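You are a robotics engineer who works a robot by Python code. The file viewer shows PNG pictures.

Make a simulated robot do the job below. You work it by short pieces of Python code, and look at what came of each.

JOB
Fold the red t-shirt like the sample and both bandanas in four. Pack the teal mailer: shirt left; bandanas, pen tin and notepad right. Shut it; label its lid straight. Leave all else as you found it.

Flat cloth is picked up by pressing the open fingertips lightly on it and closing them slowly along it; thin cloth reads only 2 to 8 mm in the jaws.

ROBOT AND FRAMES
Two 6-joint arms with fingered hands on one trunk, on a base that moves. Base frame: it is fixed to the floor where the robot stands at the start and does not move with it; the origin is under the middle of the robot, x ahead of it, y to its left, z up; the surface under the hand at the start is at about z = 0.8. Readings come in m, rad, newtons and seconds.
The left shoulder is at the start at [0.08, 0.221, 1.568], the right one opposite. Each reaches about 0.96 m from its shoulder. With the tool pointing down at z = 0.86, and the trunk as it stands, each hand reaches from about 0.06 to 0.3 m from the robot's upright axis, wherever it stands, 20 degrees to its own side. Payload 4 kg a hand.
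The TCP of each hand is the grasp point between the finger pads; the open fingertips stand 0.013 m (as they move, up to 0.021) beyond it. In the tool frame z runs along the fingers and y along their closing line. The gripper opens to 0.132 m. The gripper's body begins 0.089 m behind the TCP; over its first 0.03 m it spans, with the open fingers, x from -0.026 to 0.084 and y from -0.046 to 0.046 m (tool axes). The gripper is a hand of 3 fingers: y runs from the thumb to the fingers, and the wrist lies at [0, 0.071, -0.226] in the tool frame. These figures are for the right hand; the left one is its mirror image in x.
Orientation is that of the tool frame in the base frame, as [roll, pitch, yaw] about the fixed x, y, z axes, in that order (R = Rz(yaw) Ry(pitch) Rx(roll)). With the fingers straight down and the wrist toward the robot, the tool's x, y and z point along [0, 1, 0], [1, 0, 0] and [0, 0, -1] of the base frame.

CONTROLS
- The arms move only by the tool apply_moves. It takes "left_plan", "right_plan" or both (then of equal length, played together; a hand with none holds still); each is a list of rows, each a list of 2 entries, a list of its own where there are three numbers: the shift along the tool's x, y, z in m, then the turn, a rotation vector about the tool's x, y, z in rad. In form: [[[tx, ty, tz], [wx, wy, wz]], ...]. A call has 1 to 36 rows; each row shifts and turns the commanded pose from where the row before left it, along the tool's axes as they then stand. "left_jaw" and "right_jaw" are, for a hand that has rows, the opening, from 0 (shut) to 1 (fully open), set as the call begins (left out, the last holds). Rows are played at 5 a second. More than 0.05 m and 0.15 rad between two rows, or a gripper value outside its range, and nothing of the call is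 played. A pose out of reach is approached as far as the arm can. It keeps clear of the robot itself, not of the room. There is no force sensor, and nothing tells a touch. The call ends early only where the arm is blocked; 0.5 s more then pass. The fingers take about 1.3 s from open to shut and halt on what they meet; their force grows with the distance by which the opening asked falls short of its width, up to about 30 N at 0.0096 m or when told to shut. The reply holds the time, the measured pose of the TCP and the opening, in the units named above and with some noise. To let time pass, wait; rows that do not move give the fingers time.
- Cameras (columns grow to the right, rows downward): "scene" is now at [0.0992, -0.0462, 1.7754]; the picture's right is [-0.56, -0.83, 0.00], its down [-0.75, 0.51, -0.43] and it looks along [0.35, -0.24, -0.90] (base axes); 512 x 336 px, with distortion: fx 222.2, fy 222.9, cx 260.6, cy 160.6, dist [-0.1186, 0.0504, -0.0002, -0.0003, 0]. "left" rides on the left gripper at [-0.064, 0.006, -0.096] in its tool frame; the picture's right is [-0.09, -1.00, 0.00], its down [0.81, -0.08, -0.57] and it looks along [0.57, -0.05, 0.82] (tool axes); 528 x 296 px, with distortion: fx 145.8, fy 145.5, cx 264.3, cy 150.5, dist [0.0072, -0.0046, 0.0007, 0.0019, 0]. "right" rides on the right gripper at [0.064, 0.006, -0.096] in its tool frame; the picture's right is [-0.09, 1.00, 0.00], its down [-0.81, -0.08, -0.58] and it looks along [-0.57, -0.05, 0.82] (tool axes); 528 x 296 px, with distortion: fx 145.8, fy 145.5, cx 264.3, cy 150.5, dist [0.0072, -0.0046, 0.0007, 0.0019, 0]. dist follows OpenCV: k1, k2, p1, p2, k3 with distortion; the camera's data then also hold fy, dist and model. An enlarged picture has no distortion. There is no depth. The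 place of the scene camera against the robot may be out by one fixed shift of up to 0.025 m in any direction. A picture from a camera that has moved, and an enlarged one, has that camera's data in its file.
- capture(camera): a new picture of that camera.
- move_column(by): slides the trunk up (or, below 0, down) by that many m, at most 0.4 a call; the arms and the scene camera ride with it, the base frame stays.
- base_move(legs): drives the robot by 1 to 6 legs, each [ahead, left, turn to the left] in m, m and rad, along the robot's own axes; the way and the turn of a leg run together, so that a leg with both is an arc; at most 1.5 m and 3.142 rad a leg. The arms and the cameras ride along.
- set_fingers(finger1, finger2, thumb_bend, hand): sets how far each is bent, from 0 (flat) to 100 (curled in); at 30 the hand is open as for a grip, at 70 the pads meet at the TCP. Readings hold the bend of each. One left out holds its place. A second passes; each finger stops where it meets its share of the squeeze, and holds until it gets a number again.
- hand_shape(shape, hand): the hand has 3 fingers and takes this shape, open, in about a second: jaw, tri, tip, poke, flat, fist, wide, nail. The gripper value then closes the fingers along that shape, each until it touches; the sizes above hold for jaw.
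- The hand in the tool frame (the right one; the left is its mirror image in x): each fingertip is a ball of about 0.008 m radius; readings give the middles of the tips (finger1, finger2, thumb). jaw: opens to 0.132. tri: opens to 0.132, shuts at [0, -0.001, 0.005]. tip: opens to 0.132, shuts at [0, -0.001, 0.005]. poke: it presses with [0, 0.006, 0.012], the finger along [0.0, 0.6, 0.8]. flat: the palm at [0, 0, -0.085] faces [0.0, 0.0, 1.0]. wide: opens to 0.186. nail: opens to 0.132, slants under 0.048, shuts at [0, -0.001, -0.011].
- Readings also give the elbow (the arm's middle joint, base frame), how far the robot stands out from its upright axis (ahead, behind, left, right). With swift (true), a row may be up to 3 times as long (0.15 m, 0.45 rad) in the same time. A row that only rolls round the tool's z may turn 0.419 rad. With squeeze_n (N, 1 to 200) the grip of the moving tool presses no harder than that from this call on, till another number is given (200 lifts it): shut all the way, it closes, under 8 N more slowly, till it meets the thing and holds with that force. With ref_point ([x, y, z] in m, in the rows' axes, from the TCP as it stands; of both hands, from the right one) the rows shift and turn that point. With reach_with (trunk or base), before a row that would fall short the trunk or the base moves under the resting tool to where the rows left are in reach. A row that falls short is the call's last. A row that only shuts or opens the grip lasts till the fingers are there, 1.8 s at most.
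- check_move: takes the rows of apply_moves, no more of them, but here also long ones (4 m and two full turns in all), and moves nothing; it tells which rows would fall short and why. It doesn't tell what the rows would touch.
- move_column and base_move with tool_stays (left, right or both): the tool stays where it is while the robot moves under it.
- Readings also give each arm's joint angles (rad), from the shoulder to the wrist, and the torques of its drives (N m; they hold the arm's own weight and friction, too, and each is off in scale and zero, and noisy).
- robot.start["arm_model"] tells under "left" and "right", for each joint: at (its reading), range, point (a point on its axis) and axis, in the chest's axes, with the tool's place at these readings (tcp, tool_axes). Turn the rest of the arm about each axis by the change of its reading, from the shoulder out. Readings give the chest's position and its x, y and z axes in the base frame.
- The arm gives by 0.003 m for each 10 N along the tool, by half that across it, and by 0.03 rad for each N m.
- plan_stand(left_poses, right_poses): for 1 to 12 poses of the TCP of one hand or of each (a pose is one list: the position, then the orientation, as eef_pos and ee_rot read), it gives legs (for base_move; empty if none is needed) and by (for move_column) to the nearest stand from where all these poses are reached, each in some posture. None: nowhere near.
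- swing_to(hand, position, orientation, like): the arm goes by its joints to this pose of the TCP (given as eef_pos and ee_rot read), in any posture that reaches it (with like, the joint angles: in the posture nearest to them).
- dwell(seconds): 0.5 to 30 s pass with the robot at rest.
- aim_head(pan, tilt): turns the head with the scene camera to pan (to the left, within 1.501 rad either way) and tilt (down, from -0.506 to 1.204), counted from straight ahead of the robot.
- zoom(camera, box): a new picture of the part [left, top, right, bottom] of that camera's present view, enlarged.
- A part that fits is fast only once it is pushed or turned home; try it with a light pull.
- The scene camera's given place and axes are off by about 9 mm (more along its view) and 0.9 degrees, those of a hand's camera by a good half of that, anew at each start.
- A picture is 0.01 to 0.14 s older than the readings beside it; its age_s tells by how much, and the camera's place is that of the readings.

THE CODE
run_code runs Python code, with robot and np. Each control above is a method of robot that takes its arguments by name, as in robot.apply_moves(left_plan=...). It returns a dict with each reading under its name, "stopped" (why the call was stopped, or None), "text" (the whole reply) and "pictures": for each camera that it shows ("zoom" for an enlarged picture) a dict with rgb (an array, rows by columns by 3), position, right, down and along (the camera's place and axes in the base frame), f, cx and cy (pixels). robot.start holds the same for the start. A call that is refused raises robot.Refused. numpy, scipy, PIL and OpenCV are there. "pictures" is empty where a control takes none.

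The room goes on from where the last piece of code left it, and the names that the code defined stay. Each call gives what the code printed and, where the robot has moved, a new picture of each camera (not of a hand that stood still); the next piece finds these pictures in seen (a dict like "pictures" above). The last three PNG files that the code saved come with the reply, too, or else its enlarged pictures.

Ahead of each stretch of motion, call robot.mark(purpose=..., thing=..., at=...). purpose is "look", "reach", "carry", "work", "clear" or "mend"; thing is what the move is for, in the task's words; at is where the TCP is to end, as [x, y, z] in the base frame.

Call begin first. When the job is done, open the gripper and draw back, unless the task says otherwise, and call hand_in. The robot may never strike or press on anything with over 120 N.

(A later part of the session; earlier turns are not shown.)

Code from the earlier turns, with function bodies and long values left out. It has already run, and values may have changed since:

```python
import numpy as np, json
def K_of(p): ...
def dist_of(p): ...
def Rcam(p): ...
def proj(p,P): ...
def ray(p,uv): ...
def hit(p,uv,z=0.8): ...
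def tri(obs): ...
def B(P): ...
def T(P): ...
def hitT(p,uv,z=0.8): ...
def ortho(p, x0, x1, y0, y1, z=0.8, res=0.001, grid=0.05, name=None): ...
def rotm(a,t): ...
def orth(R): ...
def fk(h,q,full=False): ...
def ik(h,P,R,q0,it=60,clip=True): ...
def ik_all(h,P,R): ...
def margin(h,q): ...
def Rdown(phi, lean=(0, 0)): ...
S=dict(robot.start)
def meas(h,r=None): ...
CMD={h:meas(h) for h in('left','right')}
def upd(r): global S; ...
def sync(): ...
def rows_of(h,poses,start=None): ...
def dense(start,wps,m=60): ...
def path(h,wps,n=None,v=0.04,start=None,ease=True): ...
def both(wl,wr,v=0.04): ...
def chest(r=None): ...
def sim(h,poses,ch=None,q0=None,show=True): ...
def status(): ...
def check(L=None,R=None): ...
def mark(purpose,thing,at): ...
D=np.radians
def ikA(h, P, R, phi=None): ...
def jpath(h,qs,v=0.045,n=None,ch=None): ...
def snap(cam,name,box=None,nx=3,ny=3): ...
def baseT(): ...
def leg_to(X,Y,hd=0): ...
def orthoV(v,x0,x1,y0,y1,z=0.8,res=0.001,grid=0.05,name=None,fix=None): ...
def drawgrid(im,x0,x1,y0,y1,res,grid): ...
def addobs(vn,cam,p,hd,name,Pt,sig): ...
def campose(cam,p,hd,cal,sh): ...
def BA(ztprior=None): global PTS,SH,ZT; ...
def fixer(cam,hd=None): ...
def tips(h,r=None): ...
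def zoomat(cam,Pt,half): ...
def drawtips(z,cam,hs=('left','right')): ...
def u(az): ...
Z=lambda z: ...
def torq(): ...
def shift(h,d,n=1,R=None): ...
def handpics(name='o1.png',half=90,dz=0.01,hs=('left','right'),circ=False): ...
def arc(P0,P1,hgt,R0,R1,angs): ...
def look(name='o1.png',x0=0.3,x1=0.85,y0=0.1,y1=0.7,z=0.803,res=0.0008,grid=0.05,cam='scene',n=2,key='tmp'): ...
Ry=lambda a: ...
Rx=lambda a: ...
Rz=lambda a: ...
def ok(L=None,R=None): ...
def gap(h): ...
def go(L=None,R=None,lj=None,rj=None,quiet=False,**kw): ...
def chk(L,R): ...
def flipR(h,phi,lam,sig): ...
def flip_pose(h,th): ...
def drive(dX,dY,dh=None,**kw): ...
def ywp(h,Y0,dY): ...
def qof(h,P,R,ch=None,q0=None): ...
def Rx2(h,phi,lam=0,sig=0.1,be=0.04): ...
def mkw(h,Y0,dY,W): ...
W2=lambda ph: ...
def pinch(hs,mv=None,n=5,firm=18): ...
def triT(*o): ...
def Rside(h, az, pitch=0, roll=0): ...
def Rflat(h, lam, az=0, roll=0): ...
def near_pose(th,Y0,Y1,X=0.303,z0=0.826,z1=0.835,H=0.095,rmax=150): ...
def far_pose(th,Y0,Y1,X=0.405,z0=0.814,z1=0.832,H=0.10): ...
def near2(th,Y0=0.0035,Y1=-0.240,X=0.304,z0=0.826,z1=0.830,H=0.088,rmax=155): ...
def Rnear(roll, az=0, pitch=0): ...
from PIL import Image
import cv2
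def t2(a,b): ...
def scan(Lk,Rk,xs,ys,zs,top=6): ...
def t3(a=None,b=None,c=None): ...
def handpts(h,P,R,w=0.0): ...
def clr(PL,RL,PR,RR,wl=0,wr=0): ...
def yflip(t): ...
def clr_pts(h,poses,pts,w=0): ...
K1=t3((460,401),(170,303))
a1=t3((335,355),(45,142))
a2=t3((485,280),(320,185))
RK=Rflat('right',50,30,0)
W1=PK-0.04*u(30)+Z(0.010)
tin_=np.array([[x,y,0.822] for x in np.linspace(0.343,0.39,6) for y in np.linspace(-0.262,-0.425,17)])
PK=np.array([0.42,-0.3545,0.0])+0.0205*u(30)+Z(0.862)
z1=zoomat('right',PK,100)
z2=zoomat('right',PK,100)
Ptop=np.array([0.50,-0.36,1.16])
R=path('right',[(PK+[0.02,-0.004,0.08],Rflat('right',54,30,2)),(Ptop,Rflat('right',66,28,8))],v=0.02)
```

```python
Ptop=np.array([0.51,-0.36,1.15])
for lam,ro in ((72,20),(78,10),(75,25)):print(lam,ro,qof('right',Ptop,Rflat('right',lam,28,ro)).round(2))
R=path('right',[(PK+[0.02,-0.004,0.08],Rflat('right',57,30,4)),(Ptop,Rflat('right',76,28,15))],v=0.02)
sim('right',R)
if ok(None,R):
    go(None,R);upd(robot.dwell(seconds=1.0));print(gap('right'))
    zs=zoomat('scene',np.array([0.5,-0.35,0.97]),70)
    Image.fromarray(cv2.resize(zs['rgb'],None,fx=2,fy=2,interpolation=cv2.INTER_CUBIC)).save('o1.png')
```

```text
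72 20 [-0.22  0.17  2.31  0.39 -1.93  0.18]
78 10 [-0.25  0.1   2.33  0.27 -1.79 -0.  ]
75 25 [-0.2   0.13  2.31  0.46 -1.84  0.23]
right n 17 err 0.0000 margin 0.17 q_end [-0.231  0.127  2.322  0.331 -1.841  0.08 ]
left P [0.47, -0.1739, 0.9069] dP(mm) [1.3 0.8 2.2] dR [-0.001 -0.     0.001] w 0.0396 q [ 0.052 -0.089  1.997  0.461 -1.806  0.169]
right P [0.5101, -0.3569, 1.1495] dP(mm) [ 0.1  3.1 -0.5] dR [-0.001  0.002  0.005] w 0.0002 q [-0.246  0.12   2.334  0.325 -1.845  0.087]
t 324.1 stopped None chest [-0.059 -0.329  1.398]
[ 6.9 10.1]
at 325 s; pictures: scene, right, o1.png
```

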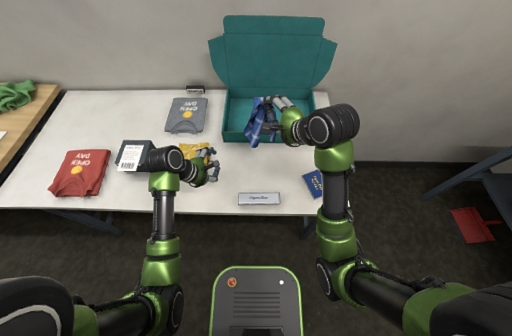

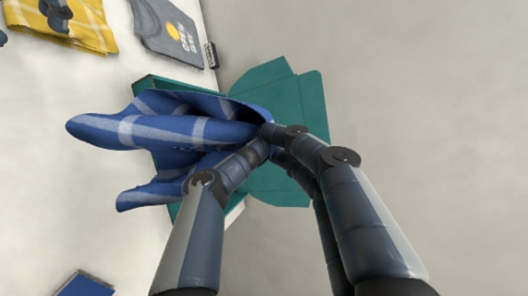

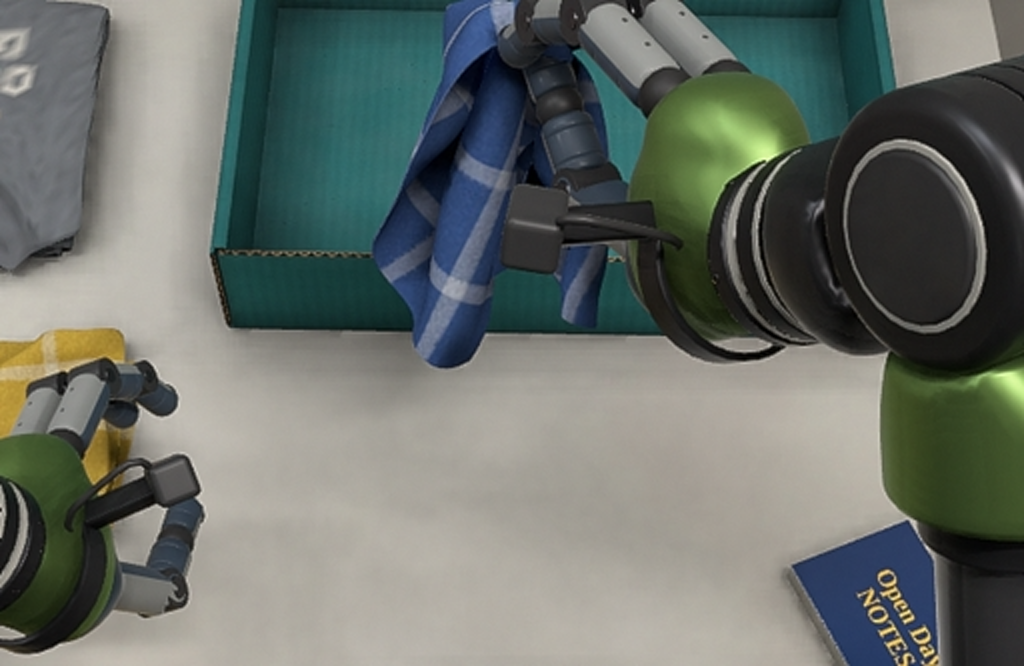

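```python
zr=robot.zoom(camera='right',box=[50,70,330,227])['pictures']['zoom']
zr2=robot.zoom(camera='right',box=[200,95,320,175])['pictures']['zoom']
zs=zoomat('scene',np.array([0.52,-0.36,1.05]),42)
for z,n in ((zr,'o1.png'),(zr2,'o2.png'),(zs,'o3.png')):
    im=z['rgb'].astype(float)/255;im=(np.clip(im*1.5,0,1)**0.8*255).astype(np.uint8)
    Image.fromarray(cv2.resize(im,None,fx=2,fy=2,interpolation=cv2.INTER_CUBIC)).save(n)
```

```text
at 325 s; pictures: o1.png, o2.png, o3.png
```

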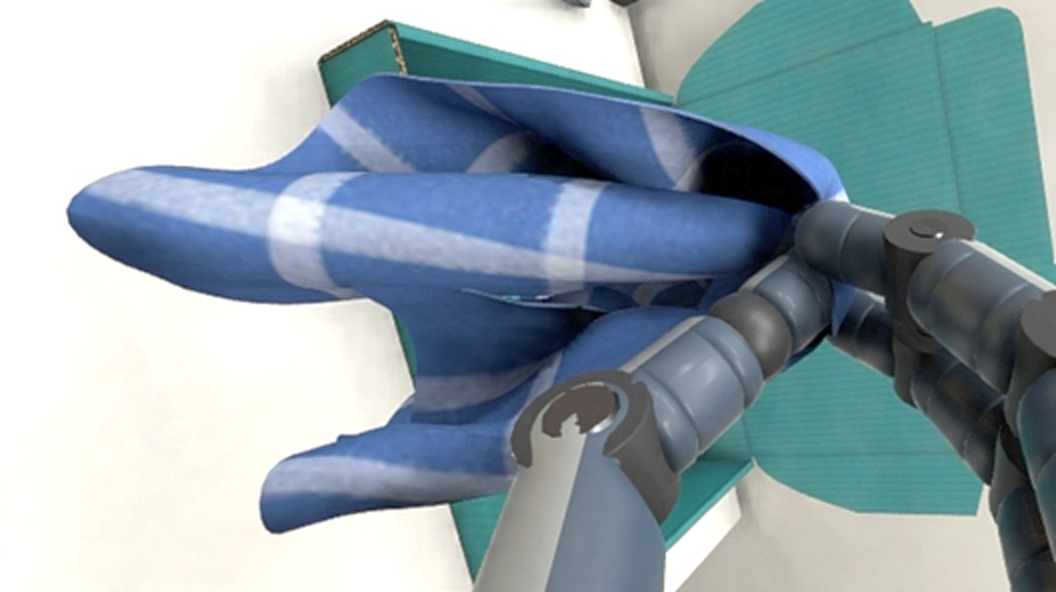

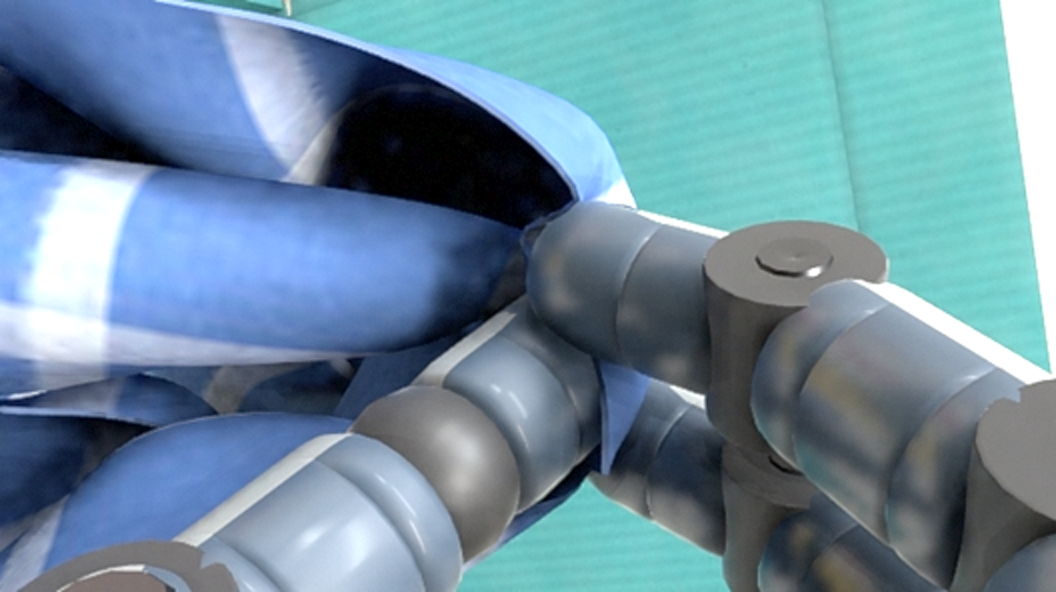

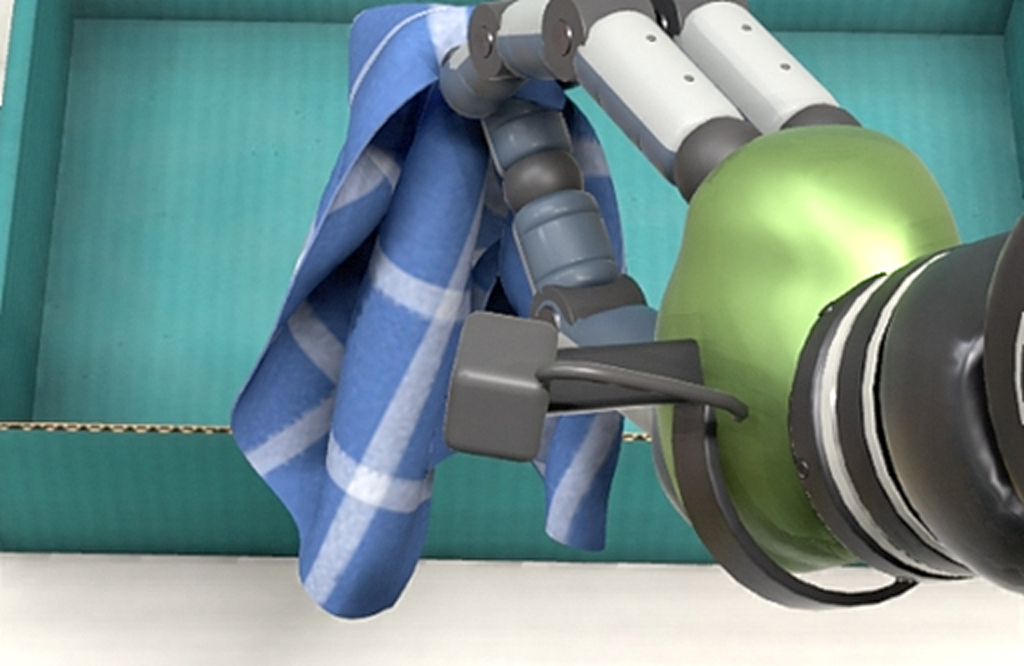

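```python
e_roll=t3((345,615),(72,215));e_left=t3((235,420),(378,75));e_r=t3((560,545),(272,500));s_l=t3((260,470),(322,122));cr=t3((370,488),(300,225))
```

```text
[ 0.449 -0.316  1.029] [array([-4.2, -2.1]), array([-2.2,  6.1])]
[ 0.492 -0.289  1.056] [array([-1.4, -5.3]), array([-6.6,  1.8])]
[ 0.454 -0.372  1.053] [array([ 2.2, -1.1]), array([-2.9, -2. ])]
[ 0.491 -0.294  1.034] [array([-1.6, -2.8]), array([-3.1,  2. ])]
[ 0.472 -0.323  1.052] [array([-2.7, -2. ]), array([-2. ,  3.6])]
at 325 s; pictures: none, as the robot has not moved
```

```python
Pv=np.array([0.43,-0.215,1.02]);Rv=Rside('left',-50,0)
mark('reach','blue bandana, second corner',Pv)
L=path('left',[(Pv,Rv)],v=0.035);sim('left',L)
print(min(clr(*a,*CMD['right'],0.04,0)[0] for a in L))
if ok(L):
    go(L)
    def bright(z,n,k=1.4):
        im=z['rgb'].astype(float)/255;im=(np.clip(im*k,0,1)**0.85*255).astype(np.uint8)
        Image.fromarray(cv2.resize(im,None,fx=2,fy=2,interpolation=cv2.INTER_CUBIC)).save(n)
    zl=zoomat('left',np.array([0.50,-0.34,1.04]),130);zs=zoomat('scene',np.array([0.5,-0.35,1.03]),45);zr=robot.zoom(camera='right',box=[50,70,330,227])['pictures']['zoom']
    bright(zl,'o1.png');bright(zs,'o2.png');bright(zr,'o3.png')
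```

```text
left n 11 err 0.0000 margin 0.10 q_end [ 0.327 -0.11   1.787  1.605 -1.896  0.113]
0.158
left P [0.4301, -0.2146, 1.022] dP(mm) [0.1 0.4 2. ] dR [-0.001 -0.002  0.003] w 0.0396 q [ 0.335 -0.117  1.801  1.611 -1.902  0.117]
right P [0.509, -0.3588, 1.1491] dP(mm) [-1.   1.2 -0.9] dR [-0.     0.004  0.007] w 0.0002 q [-0.244  0.122  2.332  0.326 -1.847  0.086]
t 328.6 stopped None chest [-0.059 -0.329  1.398]
at 329 s; pictures: scene, left, o1.png, o2.png, o3.png
```

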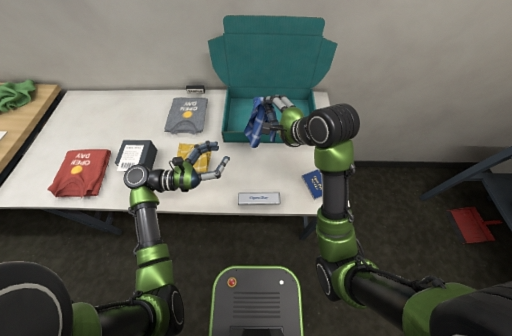

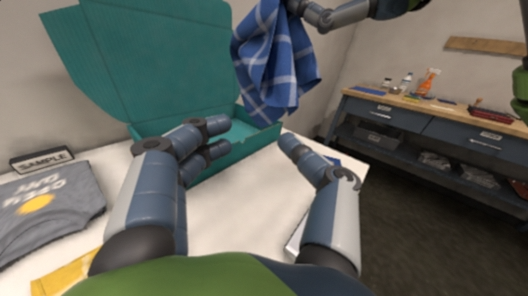

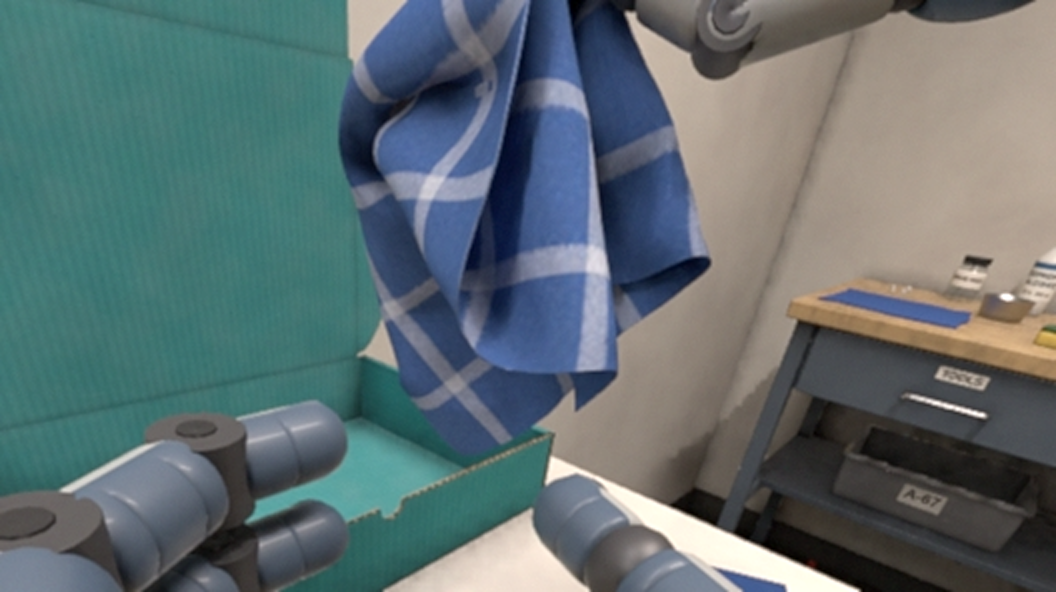

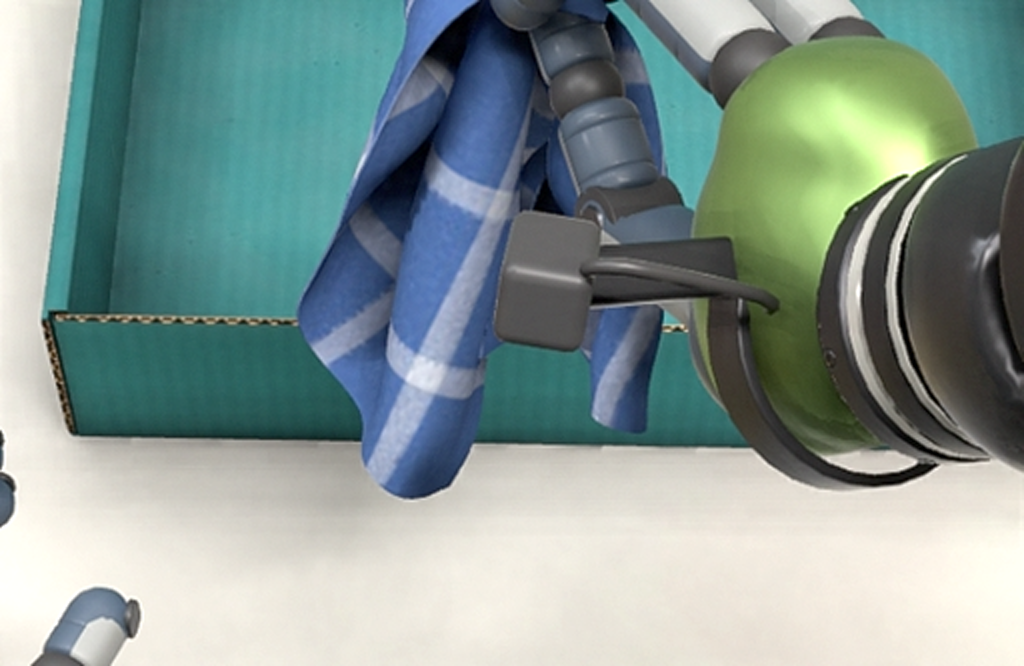

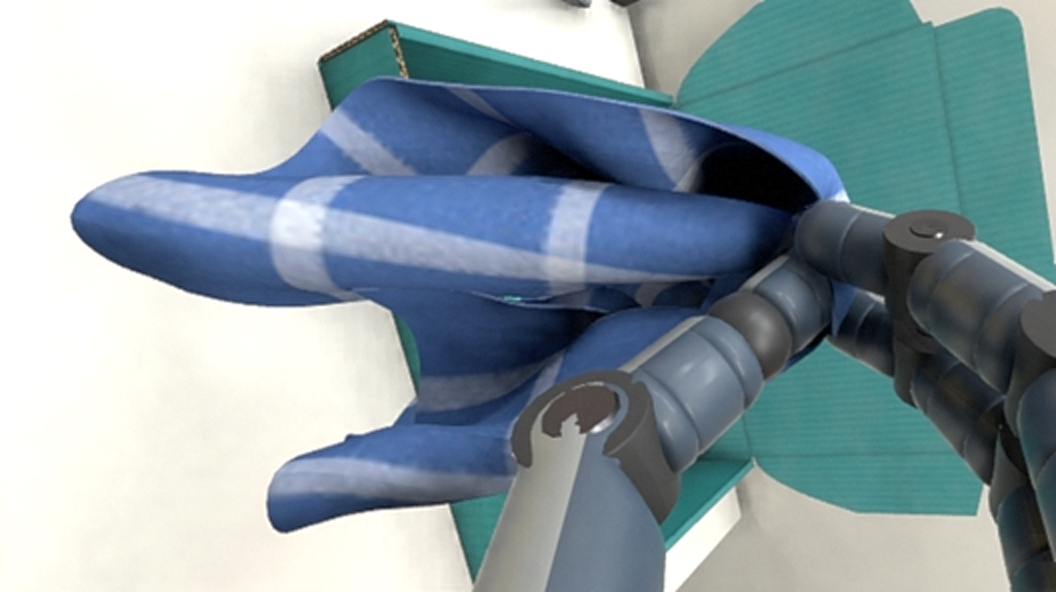

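```python
print([k for k in S.keys()])
print({k:S[k] for k in S if 'bend' in k or 'finger' in k})
print(S['text'][:1500])
zs2=zoomat('scene',meas('right')[0],20);bright(zs2,'o1.png')
zl2=robot.zoom(camera='left',box=[230,0,340,62])['pictures']['zoom'];bright(zl2,'o2.png',1.8)
```

```text
['stopped', 'text', 't', 'left_eef_pos', 'left_ee_rot', 'left_width', 'left_shape', 'left_bend', 'left_fingertips', 'left_joint angles', 'left_joint torques', 'left_elbow', 'right_eef_pos', 'right_ee_rot', 'right_width', 'right_shape', 'right_bend', 'right_fingertips', 'right_joint angles', 'right_joint torques', 'right_elbow', "left joints allow a turn about the tool's z of", 'trunk travel left (down, up)', 'robot x, y, heading', 'stands out', 'chest position', 'chest axes', 'head pan, tilt', 'pictures']
{'left_bend': [58.0, 58.0, 58.0], 'left_fingertips': [[-0.0121, 0.0282, 0.0053], [0.0119, 0.0278, 0.0051], [-0.0003, -0.0287, 0.0041]], 'right_bend': [73.0, 71.0, 70.0], 'right_fingertips': [[0.0119, 0.0012, 0.0052], [-0.0124, 0.0044, 0.0067], [0.0002, -0.0057, 0.005]]}
t: 328.6
left_eef_pos: [0.2342, -0.4197, 1.022]
left_ee_rot: [0.544, 1.569, -0.925]
left_width: 0.0396
left_shape: jaw
left_bend: [58.0, 58.0, 58.0]
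left_fingertips: [[-0.0121, 0.0282, 0.0053], [0.0119, 0.0278, 0.0051], [-0.0003, -0.0287, 0.0041]]
left_joint angles: [0.335, -0.117, 0.0, 1.801, 1.611, -1.902, 0.117]
left_joint torques: [1.33, 7.46, 0.39, 5.68, 0.86, 0.27, -0.3]
left_elbow: [-0.0511, -0.0986, 1.0256]
right_eef_pos: [0.2181, -0.5833, 1.1491]
right_ee_rot: [1.827, -0.255, 1.402]
right_width: 0.0002
right_shape: jaw
right_bend: [73.0, 71.0, 70.0]
right_fingertips: [[0.0119, 0.0012, 0.0052], [-0.0124, 0.0044, 0.0067], [0.0002, -0.0057, 0.005]]
right_joint angles: [-0.244, 0.122, 0.0, 2.332, 0.326, -1.847, 0.086]
right_joint torques: [-0.43, 9.91, -0.82, 7.01, 0.06, 0.74, 0.0]
right_elbow: [-0.2166, -0.4959, 1.0313]
left joints allow a turn about the tool's z of: [2.967, -2.793]
trunk travel left (down, up): [-0.651, 0.189]
robot x, y, heading: [-0.2373, -0.2364, -0.601]
stands out: [0.596, 0.29, 0.378, 0.307]
chest position: [-0.2342, -0.2381, 1.3983]
chest axes: [[0.8263, -0.5632, -0.0017], [0.5632, 0.8263, -0.0003], [0.0016, -0.0007, 1.0]]
head pan, tilt: [0.0, 1.049]
at 329 s; pictures: o1.png, o2.png
```

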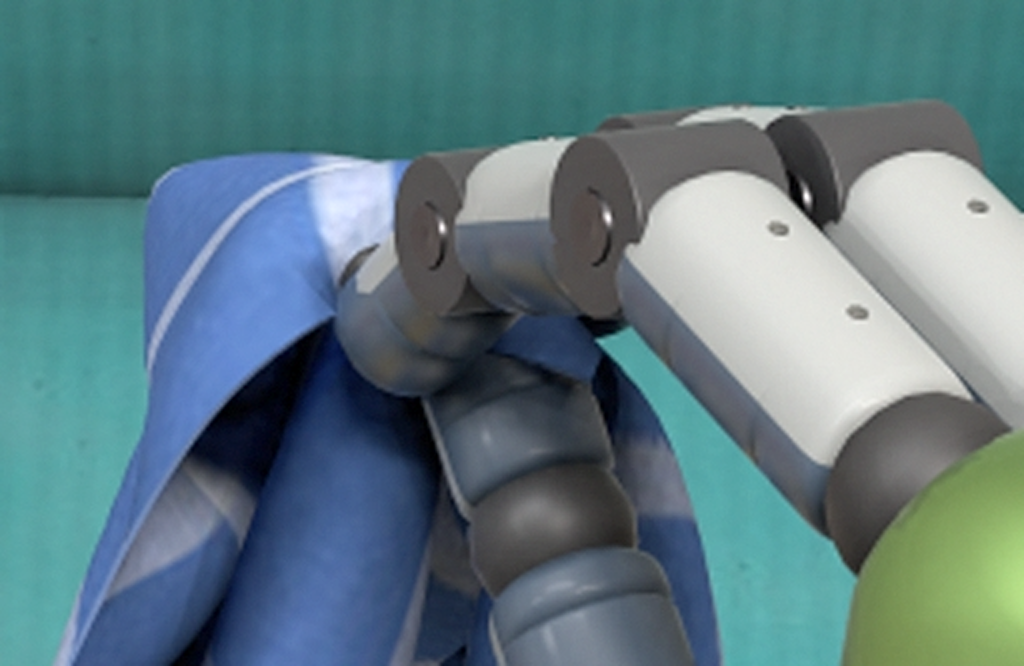

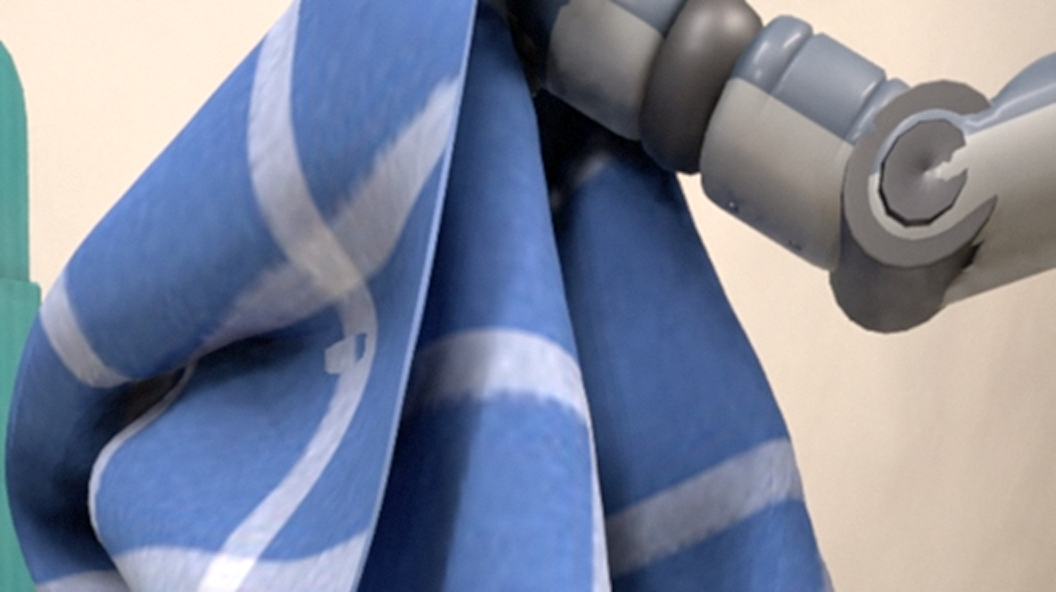

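```python
mark('mend','blue bandana, caught lobe',CMD['right'][0])
r=upd(robot.set_fingers(finger1=62,hand='right'))
print(S['right_bend'],S['right_fingertips'],gap('right'))
zl=zoomat('left',np.array([0.50,-0.34,1.04]),150);bright(zl,'o1.png')
zr=robot.zoom(camera='right',box=[150,70,370,190])['pictures']['zoom'];bright(zr,'o2.png')
```

```text
[63.0, 70.0, 70.0] [[0.0119, 0.02, 0.0056], [-0.0122, 0.0062, 0.008], [-0.0001, -0.0014, 0.0032]] [21.4  7.6]
at 330 s; pictures: scene, right, o1.png, o2.png
```

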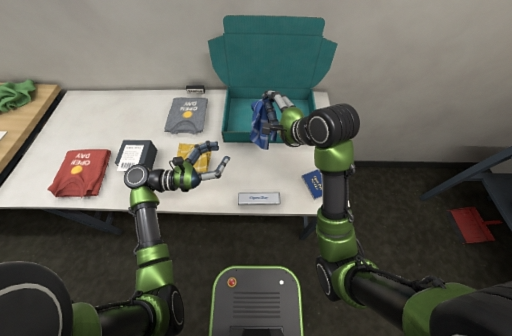

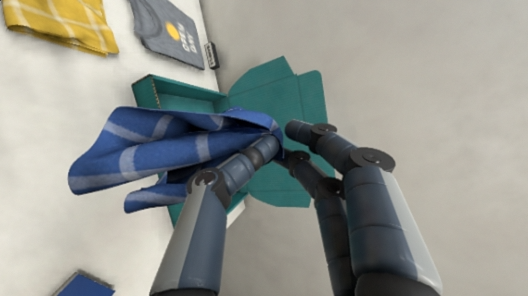

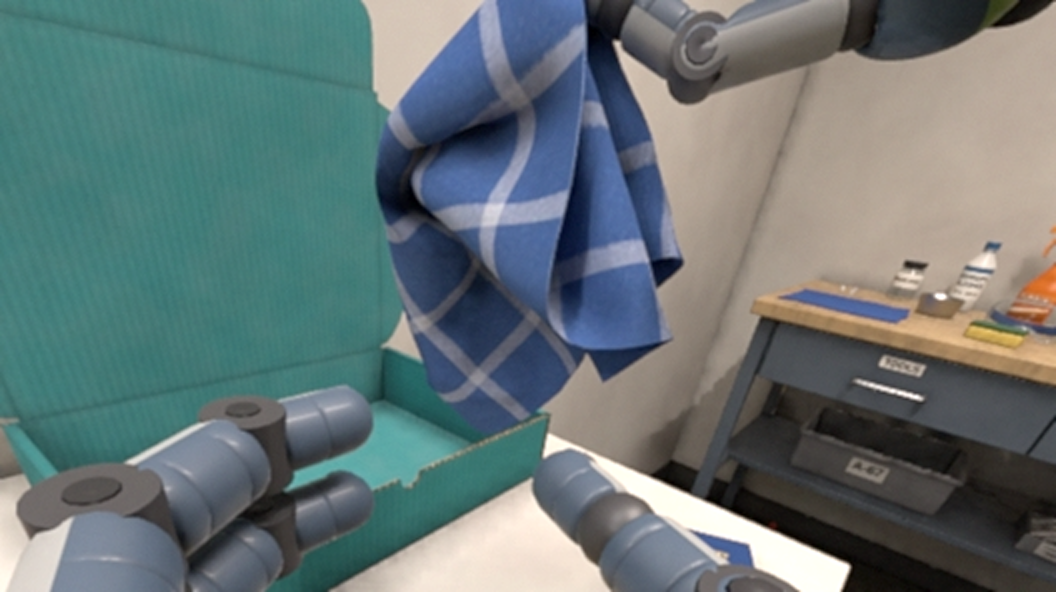

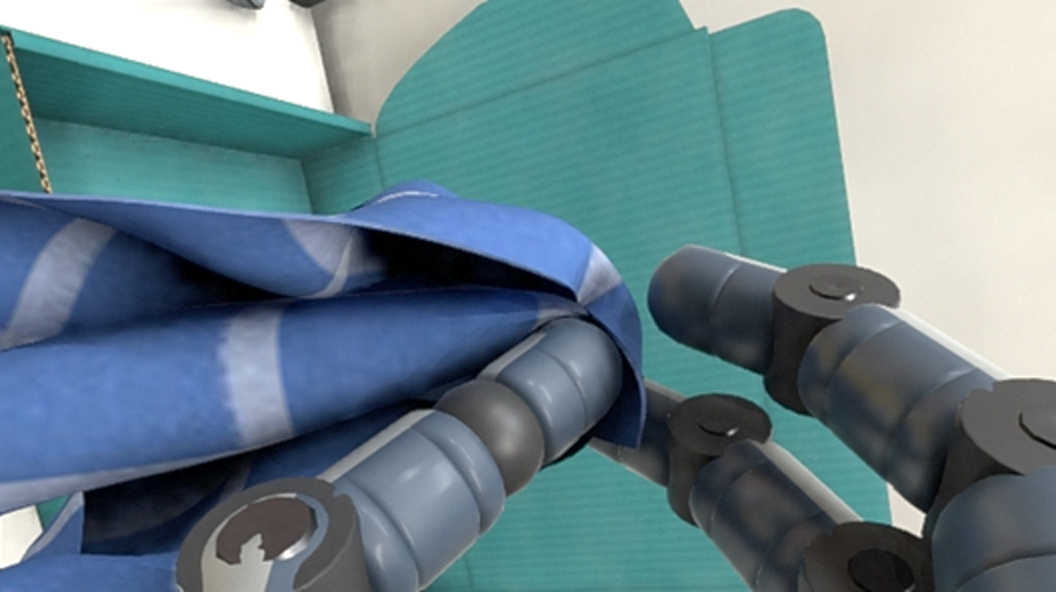

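```python
zl=robot.zoom(camera='left',box=[225,55,325,135])['pictures']['zoom'];bright(zl,'o1.png',1.3)
zs=zoomat('scene',np.array([0.54,-0.38,0.97]),30);bright(zs,'o2.png')
zr=robot.zoom(camera='right',box=[60,110,260,240])['pictures']['zoom'];bright(zr,'o3.png',1.6)
print(zl['f'],T(np.array(zl['position'])))
```

```text
538.5 [ 0.374 -0.136  1.088]
at 331 s; pictures: o1.png, o2.png, o3.png
```

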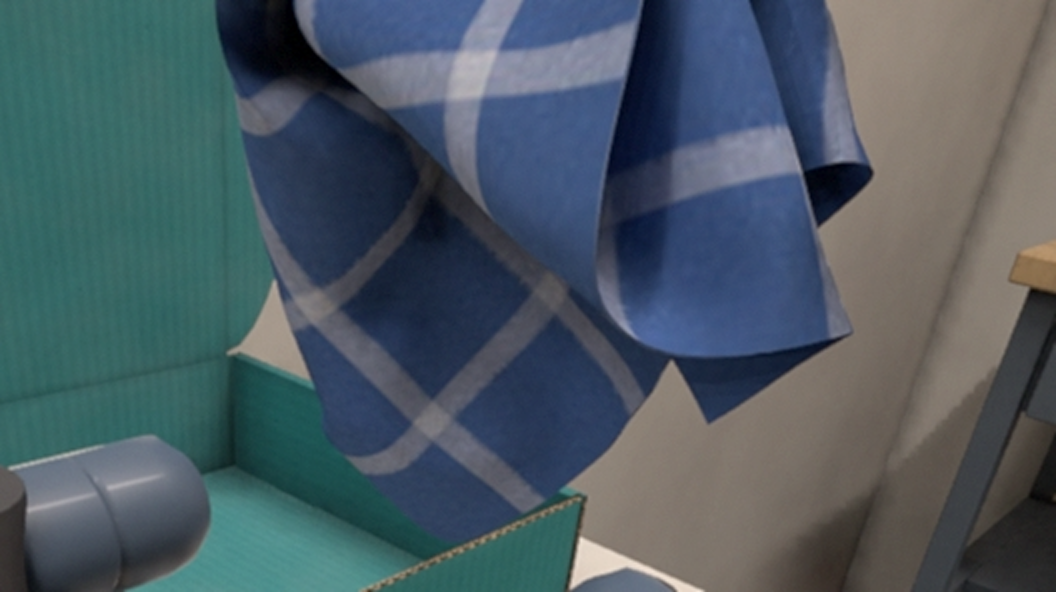

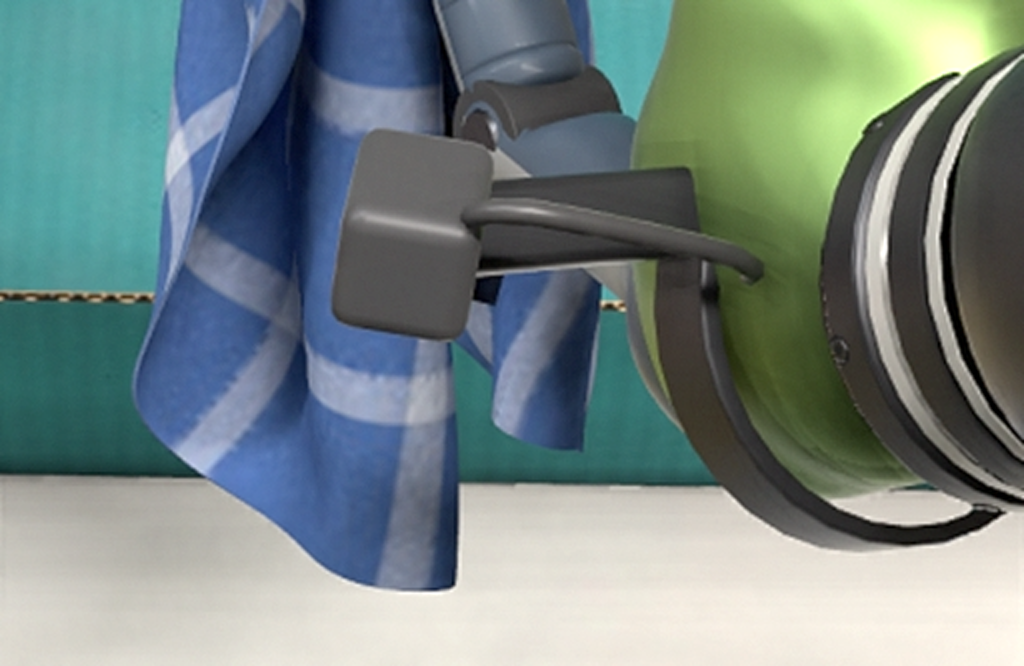

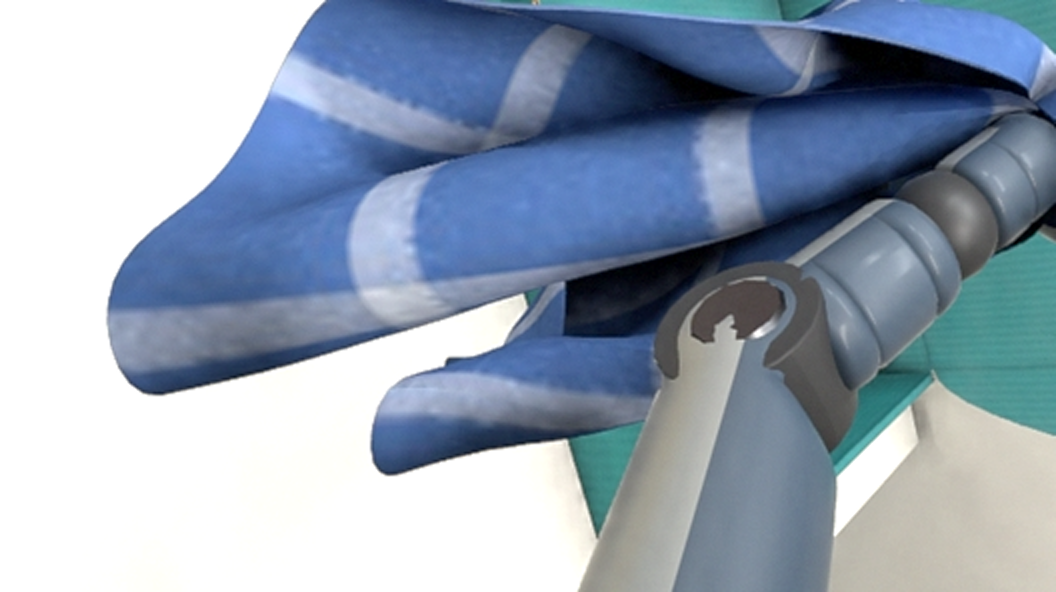

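```python
pz=fixer('left')(zl)
obj=np.array([[0,0,0],[0.05,0,0],[0,0.05,0],[0.05,0.05,0],[0,-0.035,0],[0.05,-0.035,0],[-0.035,0,0],[-0.035,-0.035,0]],float)
img=np.array([[430,420],[550,288],[312,305],[430,180],[535,502],[640,410],[360,465],[455,545]],float)/2
n_,rv,tv,er=cv2.solvePnPGeneric(obj,img,K_of(pz),np.zeros(5),flags=cv2.SOLVEPNP_IPPE)
for r_,t_,e_ in zip(rv,tv,er):
    Rm=cv2.Rodrigues(r_)[0];W=np.array(pz['position'])+((Rm@obj.T).T+t_.ravel())@Rcam(pz);W=T(W)
    nrm=np.cross(W[1]-W[0],W[2]-W[0]);nrm/=np.linalg.norm(nrm)
    print(e_,W[[0,7,4,6]].round(3),nrm.round(2))
t3((455,586),(155,393),(850,335));t3((140,405),(330,0),(600,275));t3((195,462),(285,75),(632,338))
```

```text
[5.198] [[ 0.558 -0.38   0.978]
 [ 0.559 -0.393  0.931]
 [ 0.536 -0.396  0.957]
 [ 0.581 -0.377  0.952]] [-0.41  0.87 -0.26]
[6.789] [[ 0.545 -0.364  0.989]
 [ 0.516 -0.34   0.958]
 [ 0.515 -0.372  0.972]
 [ 0.545 -0.332  0.975]] [-0.54  0.34  0.77]
[ 0.441 -0.363  1.035] [array([-3.5, -3.1]), array([-7.3,  7.9]), array([-2.4,  0.4])]
[ 0.469 -0.307  1.048] [array([-3.7, -1.6]), array([-8.8,  7. ]), array([-4.9, -4.5])]
[ 0.465 -0.317  1.036] [array([-3.1, -1.9]), array([-7.9,  6. ]), array([-3.9, -2.7])]
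at 331 s; pictures: none, as the robot has not moved
```

```python
PRr,RR=CMD['right']
for dz,lam,az in((0.07,80,10),(0.07,80,28),(0.09,84,10)):
    print(dz,lam,az,qof('right',PRr+Z(dz)+[0,0.03,0],Rflat('right',lam,az,15)).round(2))
for az in(-10,-25):
    for pi in(-25,-10):
        P=np.array([0.553,-0.375,1.02]);R_=Rside('left',az,pi)
        print(az,pi,qof('left',P,R_).round(2),clr(P,R_,PRr+Z(0.07)+[0,0.03,0],Rflat('right',80,12,15),0.04,0))
```

```text
0.07 80 10 [-0.51  0.26  2.37 -0.06 -1.9   0.44]
0.07 80 28 [-0.31  0.26  2.37  0.3  -1.93  0.18]
0.09 84 10 [-0.52  0.26  2.4  -0.08 -1.86  0.42]
-10 -25 [-0.44  0.05  1.34  2.39 -0.7  -1.08] (np.float64(0.128), 39, 31)
-10 -10 [-0.45 -0.03  1.59  1.9  -0.45 -0.42] (np.float64(0.096), 39, 31)
-25 -25 [-0.3   0.09  1.29  2.11 -1.02 -0.76] (np.float64(0.125), 39, 31)
-25 -10 [-0.3   0.01  1.55  1.76 -0.86 -0.25] (np.float64(0.093), 39, 31)
at 331 s; pictures: none, as the robot has not moved
```

```python
RG=Rside('left',-20,-22);PG=np.array([0.545,-0.375,1.02])
mark('reach','blue bandana, lowest corner',PG)
L,R=both([(np.array([0.455,-0.285,0.99]),Rside('left',-32,-15)),(PG-0.065*RG[:,2]-Z(0.005),RG)],[(np.array([0.51,-0.33,1.22]),Rflat('right',81,12,15))],v=0.018)
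sim('left',L);sim('right',R)
if ok(L,R):
    go(L,R,rj=0,squeeze_n=25);upd(robot.dwell(seconds=2.0));print(gap('right'))
    zl1=zoomat('left',PG+Z(0.015),110);bright(zl1,'o1.png',1.5)
    zs=zoomat('scene',PG,40);bright(zs,'o2.png',1.2)
```

```text
left n 14 err 0.0000 margin 0.14 q_end [-0.353 -0.115  1.453  2.174 -0.892 -0.834]
right n 14 err 0.0000 margin 0.13 q_end [-0.491  0.243  2.382 -0.024 -1.878  0.405]
left P [0.4892, -0.3544, 0.9937] dP(mm) [ 0.8 -0.   3. ] dR [0.002 0.001 0.001] w 0.0396 q [-0.353 -0.126  1.473  2.168 -0.888 -0.827]
right P [0.5077, -0.3267, 1.2181] dP(mm) [-2.3  3.3 -1.9] dR [-0.007 -0.     0.006] w 0.0 q [-0.51   0.236  2.391 -0.037 -1.881  0.403]
t 335.3 stopped None chest [-0.059 -0.329  1.398]
[6.5 9.2]
at 337 s; pictures: scene, right, left, o1.png, o2.png
```

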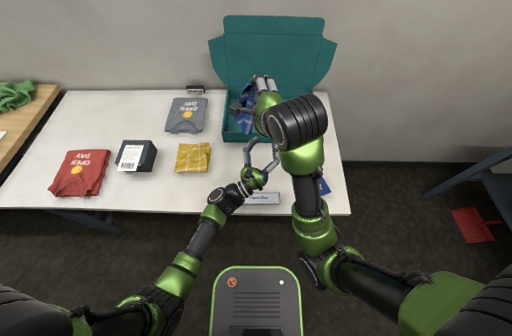

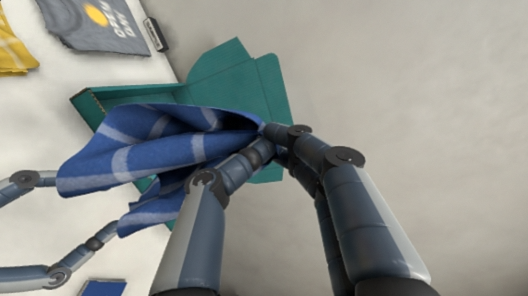

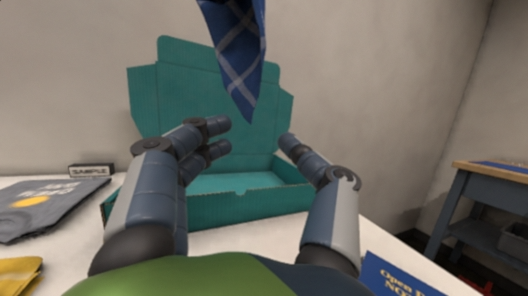

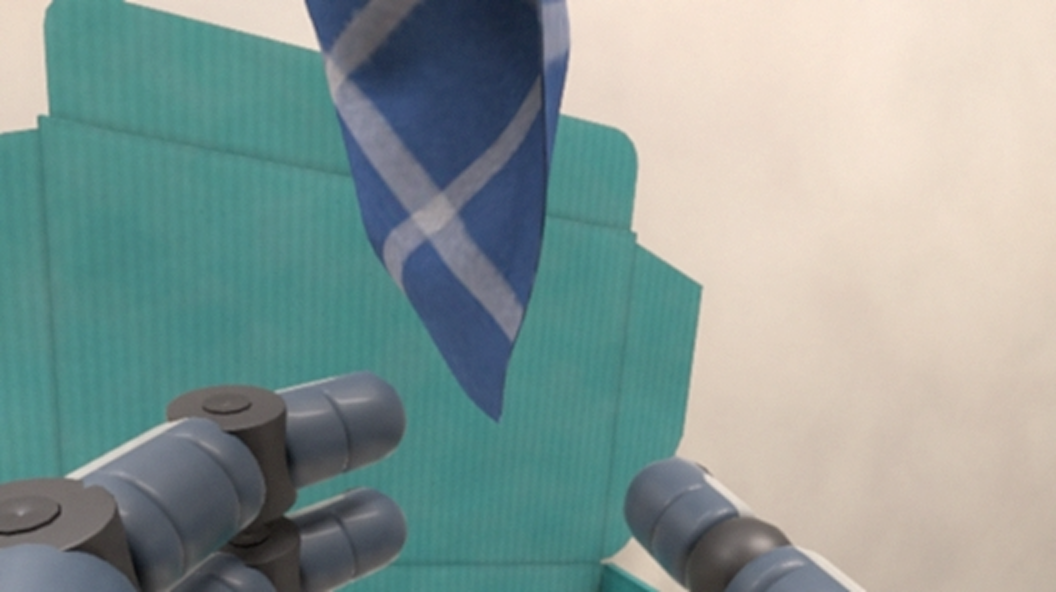

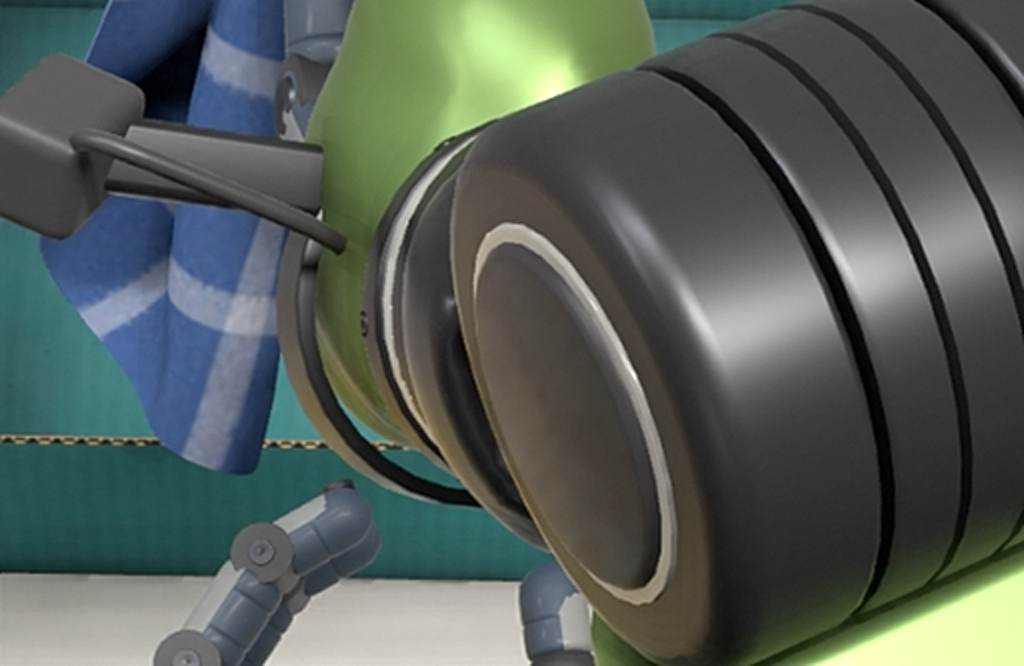

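```python
pz=fixer('left')(zl1);C=T(np.array(pz['position']))
def rayT(pz,uv):
    o=np.array(pz['position']);d=ray(pz,uv)[0];return T(o),T(o+d)-T(o)
o_,d_tip=rayT(pz,(499/2,420/2));o_,d_x=rayT(pz,(432/2,215/2))
ang=np.arccos(d_tip@d_x);print(C,ang,0.0495/ang)
for s_ in(0.15,0.16,0.17,0.18,0.19):print(s_,(o_+s_*d_tip).round(3))
# earlier ray, carried with the bunch
pz0=fixer('left')(zl);o0,d0=rayT(pz0,(455/2,545/2))
Rm=Rz(D(-16));A0=np.array([0.509,-0.359,1.149]);A1=meas('right')[0]
o0=A1+Rm@(o0-A0);d0=Rm@d0
M=np.array([d_tip,-d0]).T;s=np.linalg.lstsq(M,o0-o_,rcond=None)[0];print(s,o_+s[0]*d_tip,o0+s[1]*d0)
```

```text
[ 0.376 -0.316  1.014] 0.273237964308015 0.18116076997338396
0.15 [ 0.519 -0.36   1.006]
0.16 [ 0.528 -0.363  1.006]
0.17 [ 0.538 -0.366  1.005]
0.18 [ 0.547 -0.369  1.005]
0.19 [ 0.557 -0.372  1.004]
[0.174 0.352] [ 0.542 -0.368  1.005] [ 0.542 -0.367  1.004]
at 337 s; pictures: none, as the robot has not moved
```

```python
PG=np.array([0.540,-0.364,1.024])
L=path('left',[(PG,RG)],v=0.016)
go(L,quiet=True)
z1=zoomat('left',PG+Z(0.01),100)
pinch(['left'],n=5,firm=25)
z2=zoomat('left',PG+Z(0.01),100)
bright(z1,'o1.png',1.5);bright(z2,'o2.png',1.5)
```

```text
slow [array([10.3,  9.3])]
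firm [array([7.6, 6.6])]
at 342 s; pictures: scene, left, o1.png, o2.png
```

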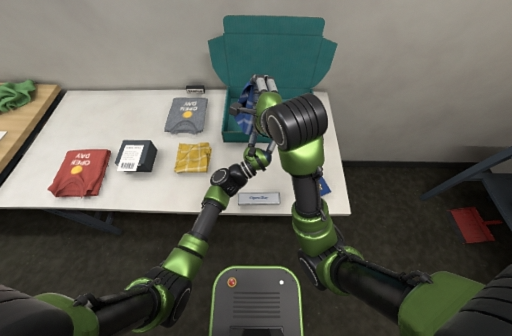

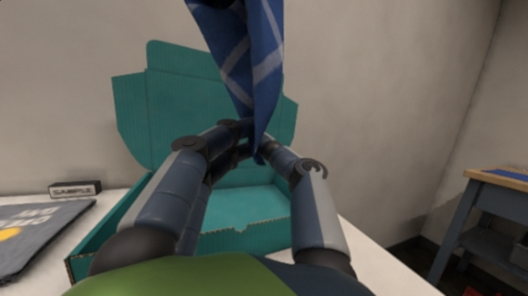

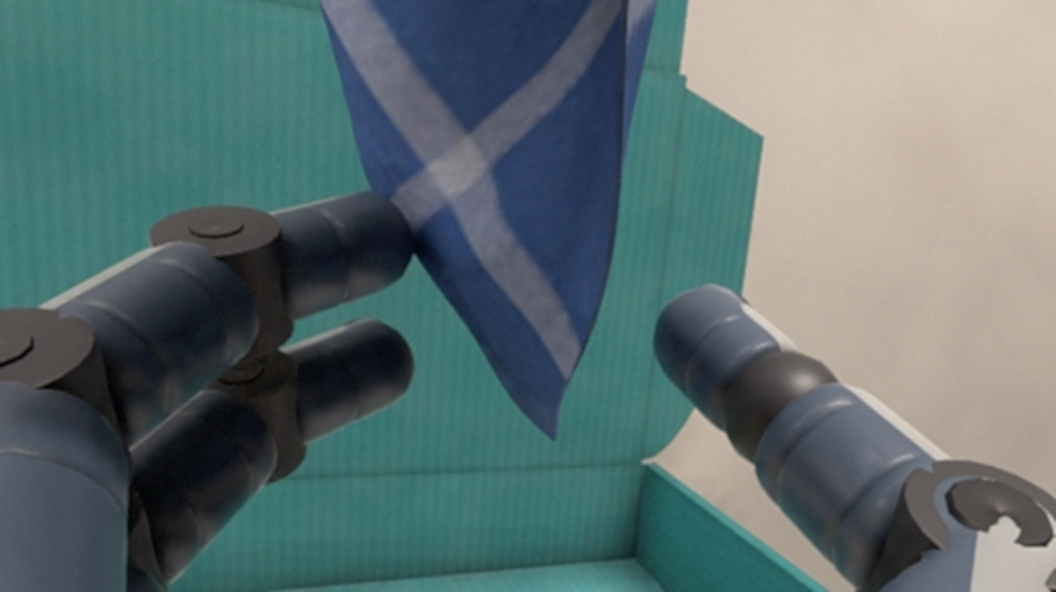

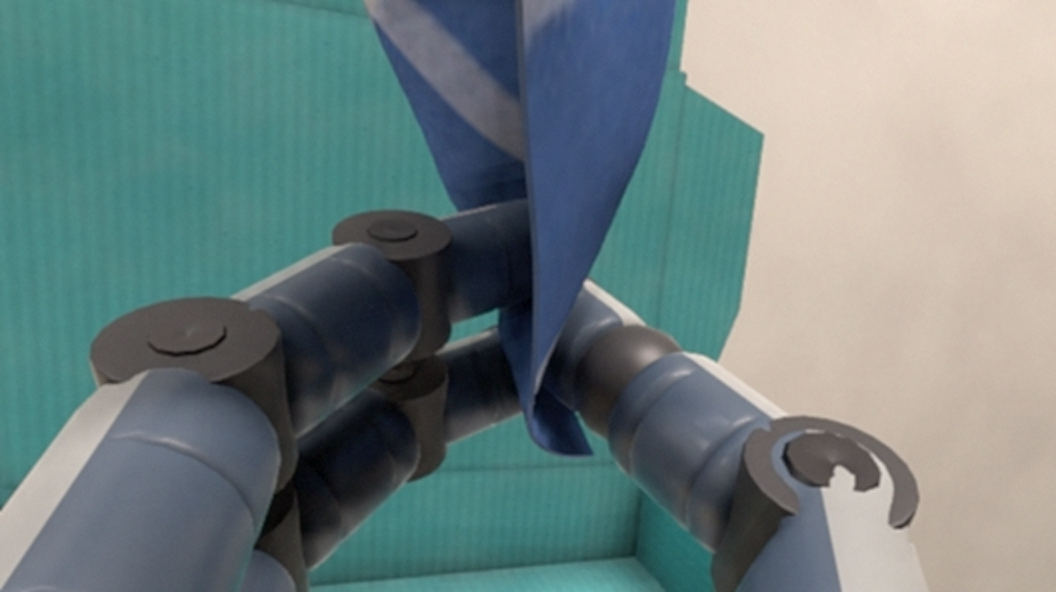

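```python
wl=[(np.array([0.53,-0.30,1.09]),Rnear(-55,28,0)),(np.array([0.52,-0.275,1.20]),Rnear(-12,25,8))]
wr=[(np.array([0.535,-0.44,1.17]),Rflat('right',78,28,25)),(np.array([0.535,-0.405,1.07]),Rflat('right',70,35,45))]
L,R=both(wl,wr,v=0.025)
sim('left',L);sim('right',R)
print([clr(*a,*b)[0] for a,b in zip(L,R)]);print([round(np.linalg.norm(a[0]-b[0]),3) for a,b in zip(L,R)]);print(ok(L,R))
```

```text
left n 18 err 0.0000 margin 0.17 q_end [-0.204  0.17   2.385  0.299 -1.839  0.064]
right n 18 err 0.0000 margin 0.11 q_end [ 0.026  0.121  2.05   0.808 -1.811  0.198]
[np.float64(0.114), np.float64(0.11), np.float64(0.111), np.float64(0.116), np.float64(0.122), np.float64(0.123), np.float64(0.124), np.float64(0.124), np.float64(0.122), np.float64(0.118), np.float64(0.116), np.float64(0.114), np.float64(0.114), np.float64(0.112), np.float64(0.11), np.float64(0.11), np.float64(0.111), np.float64(0.112)]
[np.float64(0.194), np.float64(0.183), np.float64(0.175), np.float64(0.17), np.float64(0.168), np.float64(0.167), np.float64(0.166), np.float64(0.165), np.float64(0.161), np.float64(0.157), np.float64(0.154), np.float64(0.153), np.float64(0.154), np.float64(0.157), np.float64(0.162), np.float64(0.17), np.float64(0.179), np.float64(0.184)]
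True
at 342 s; pictures: scene
```

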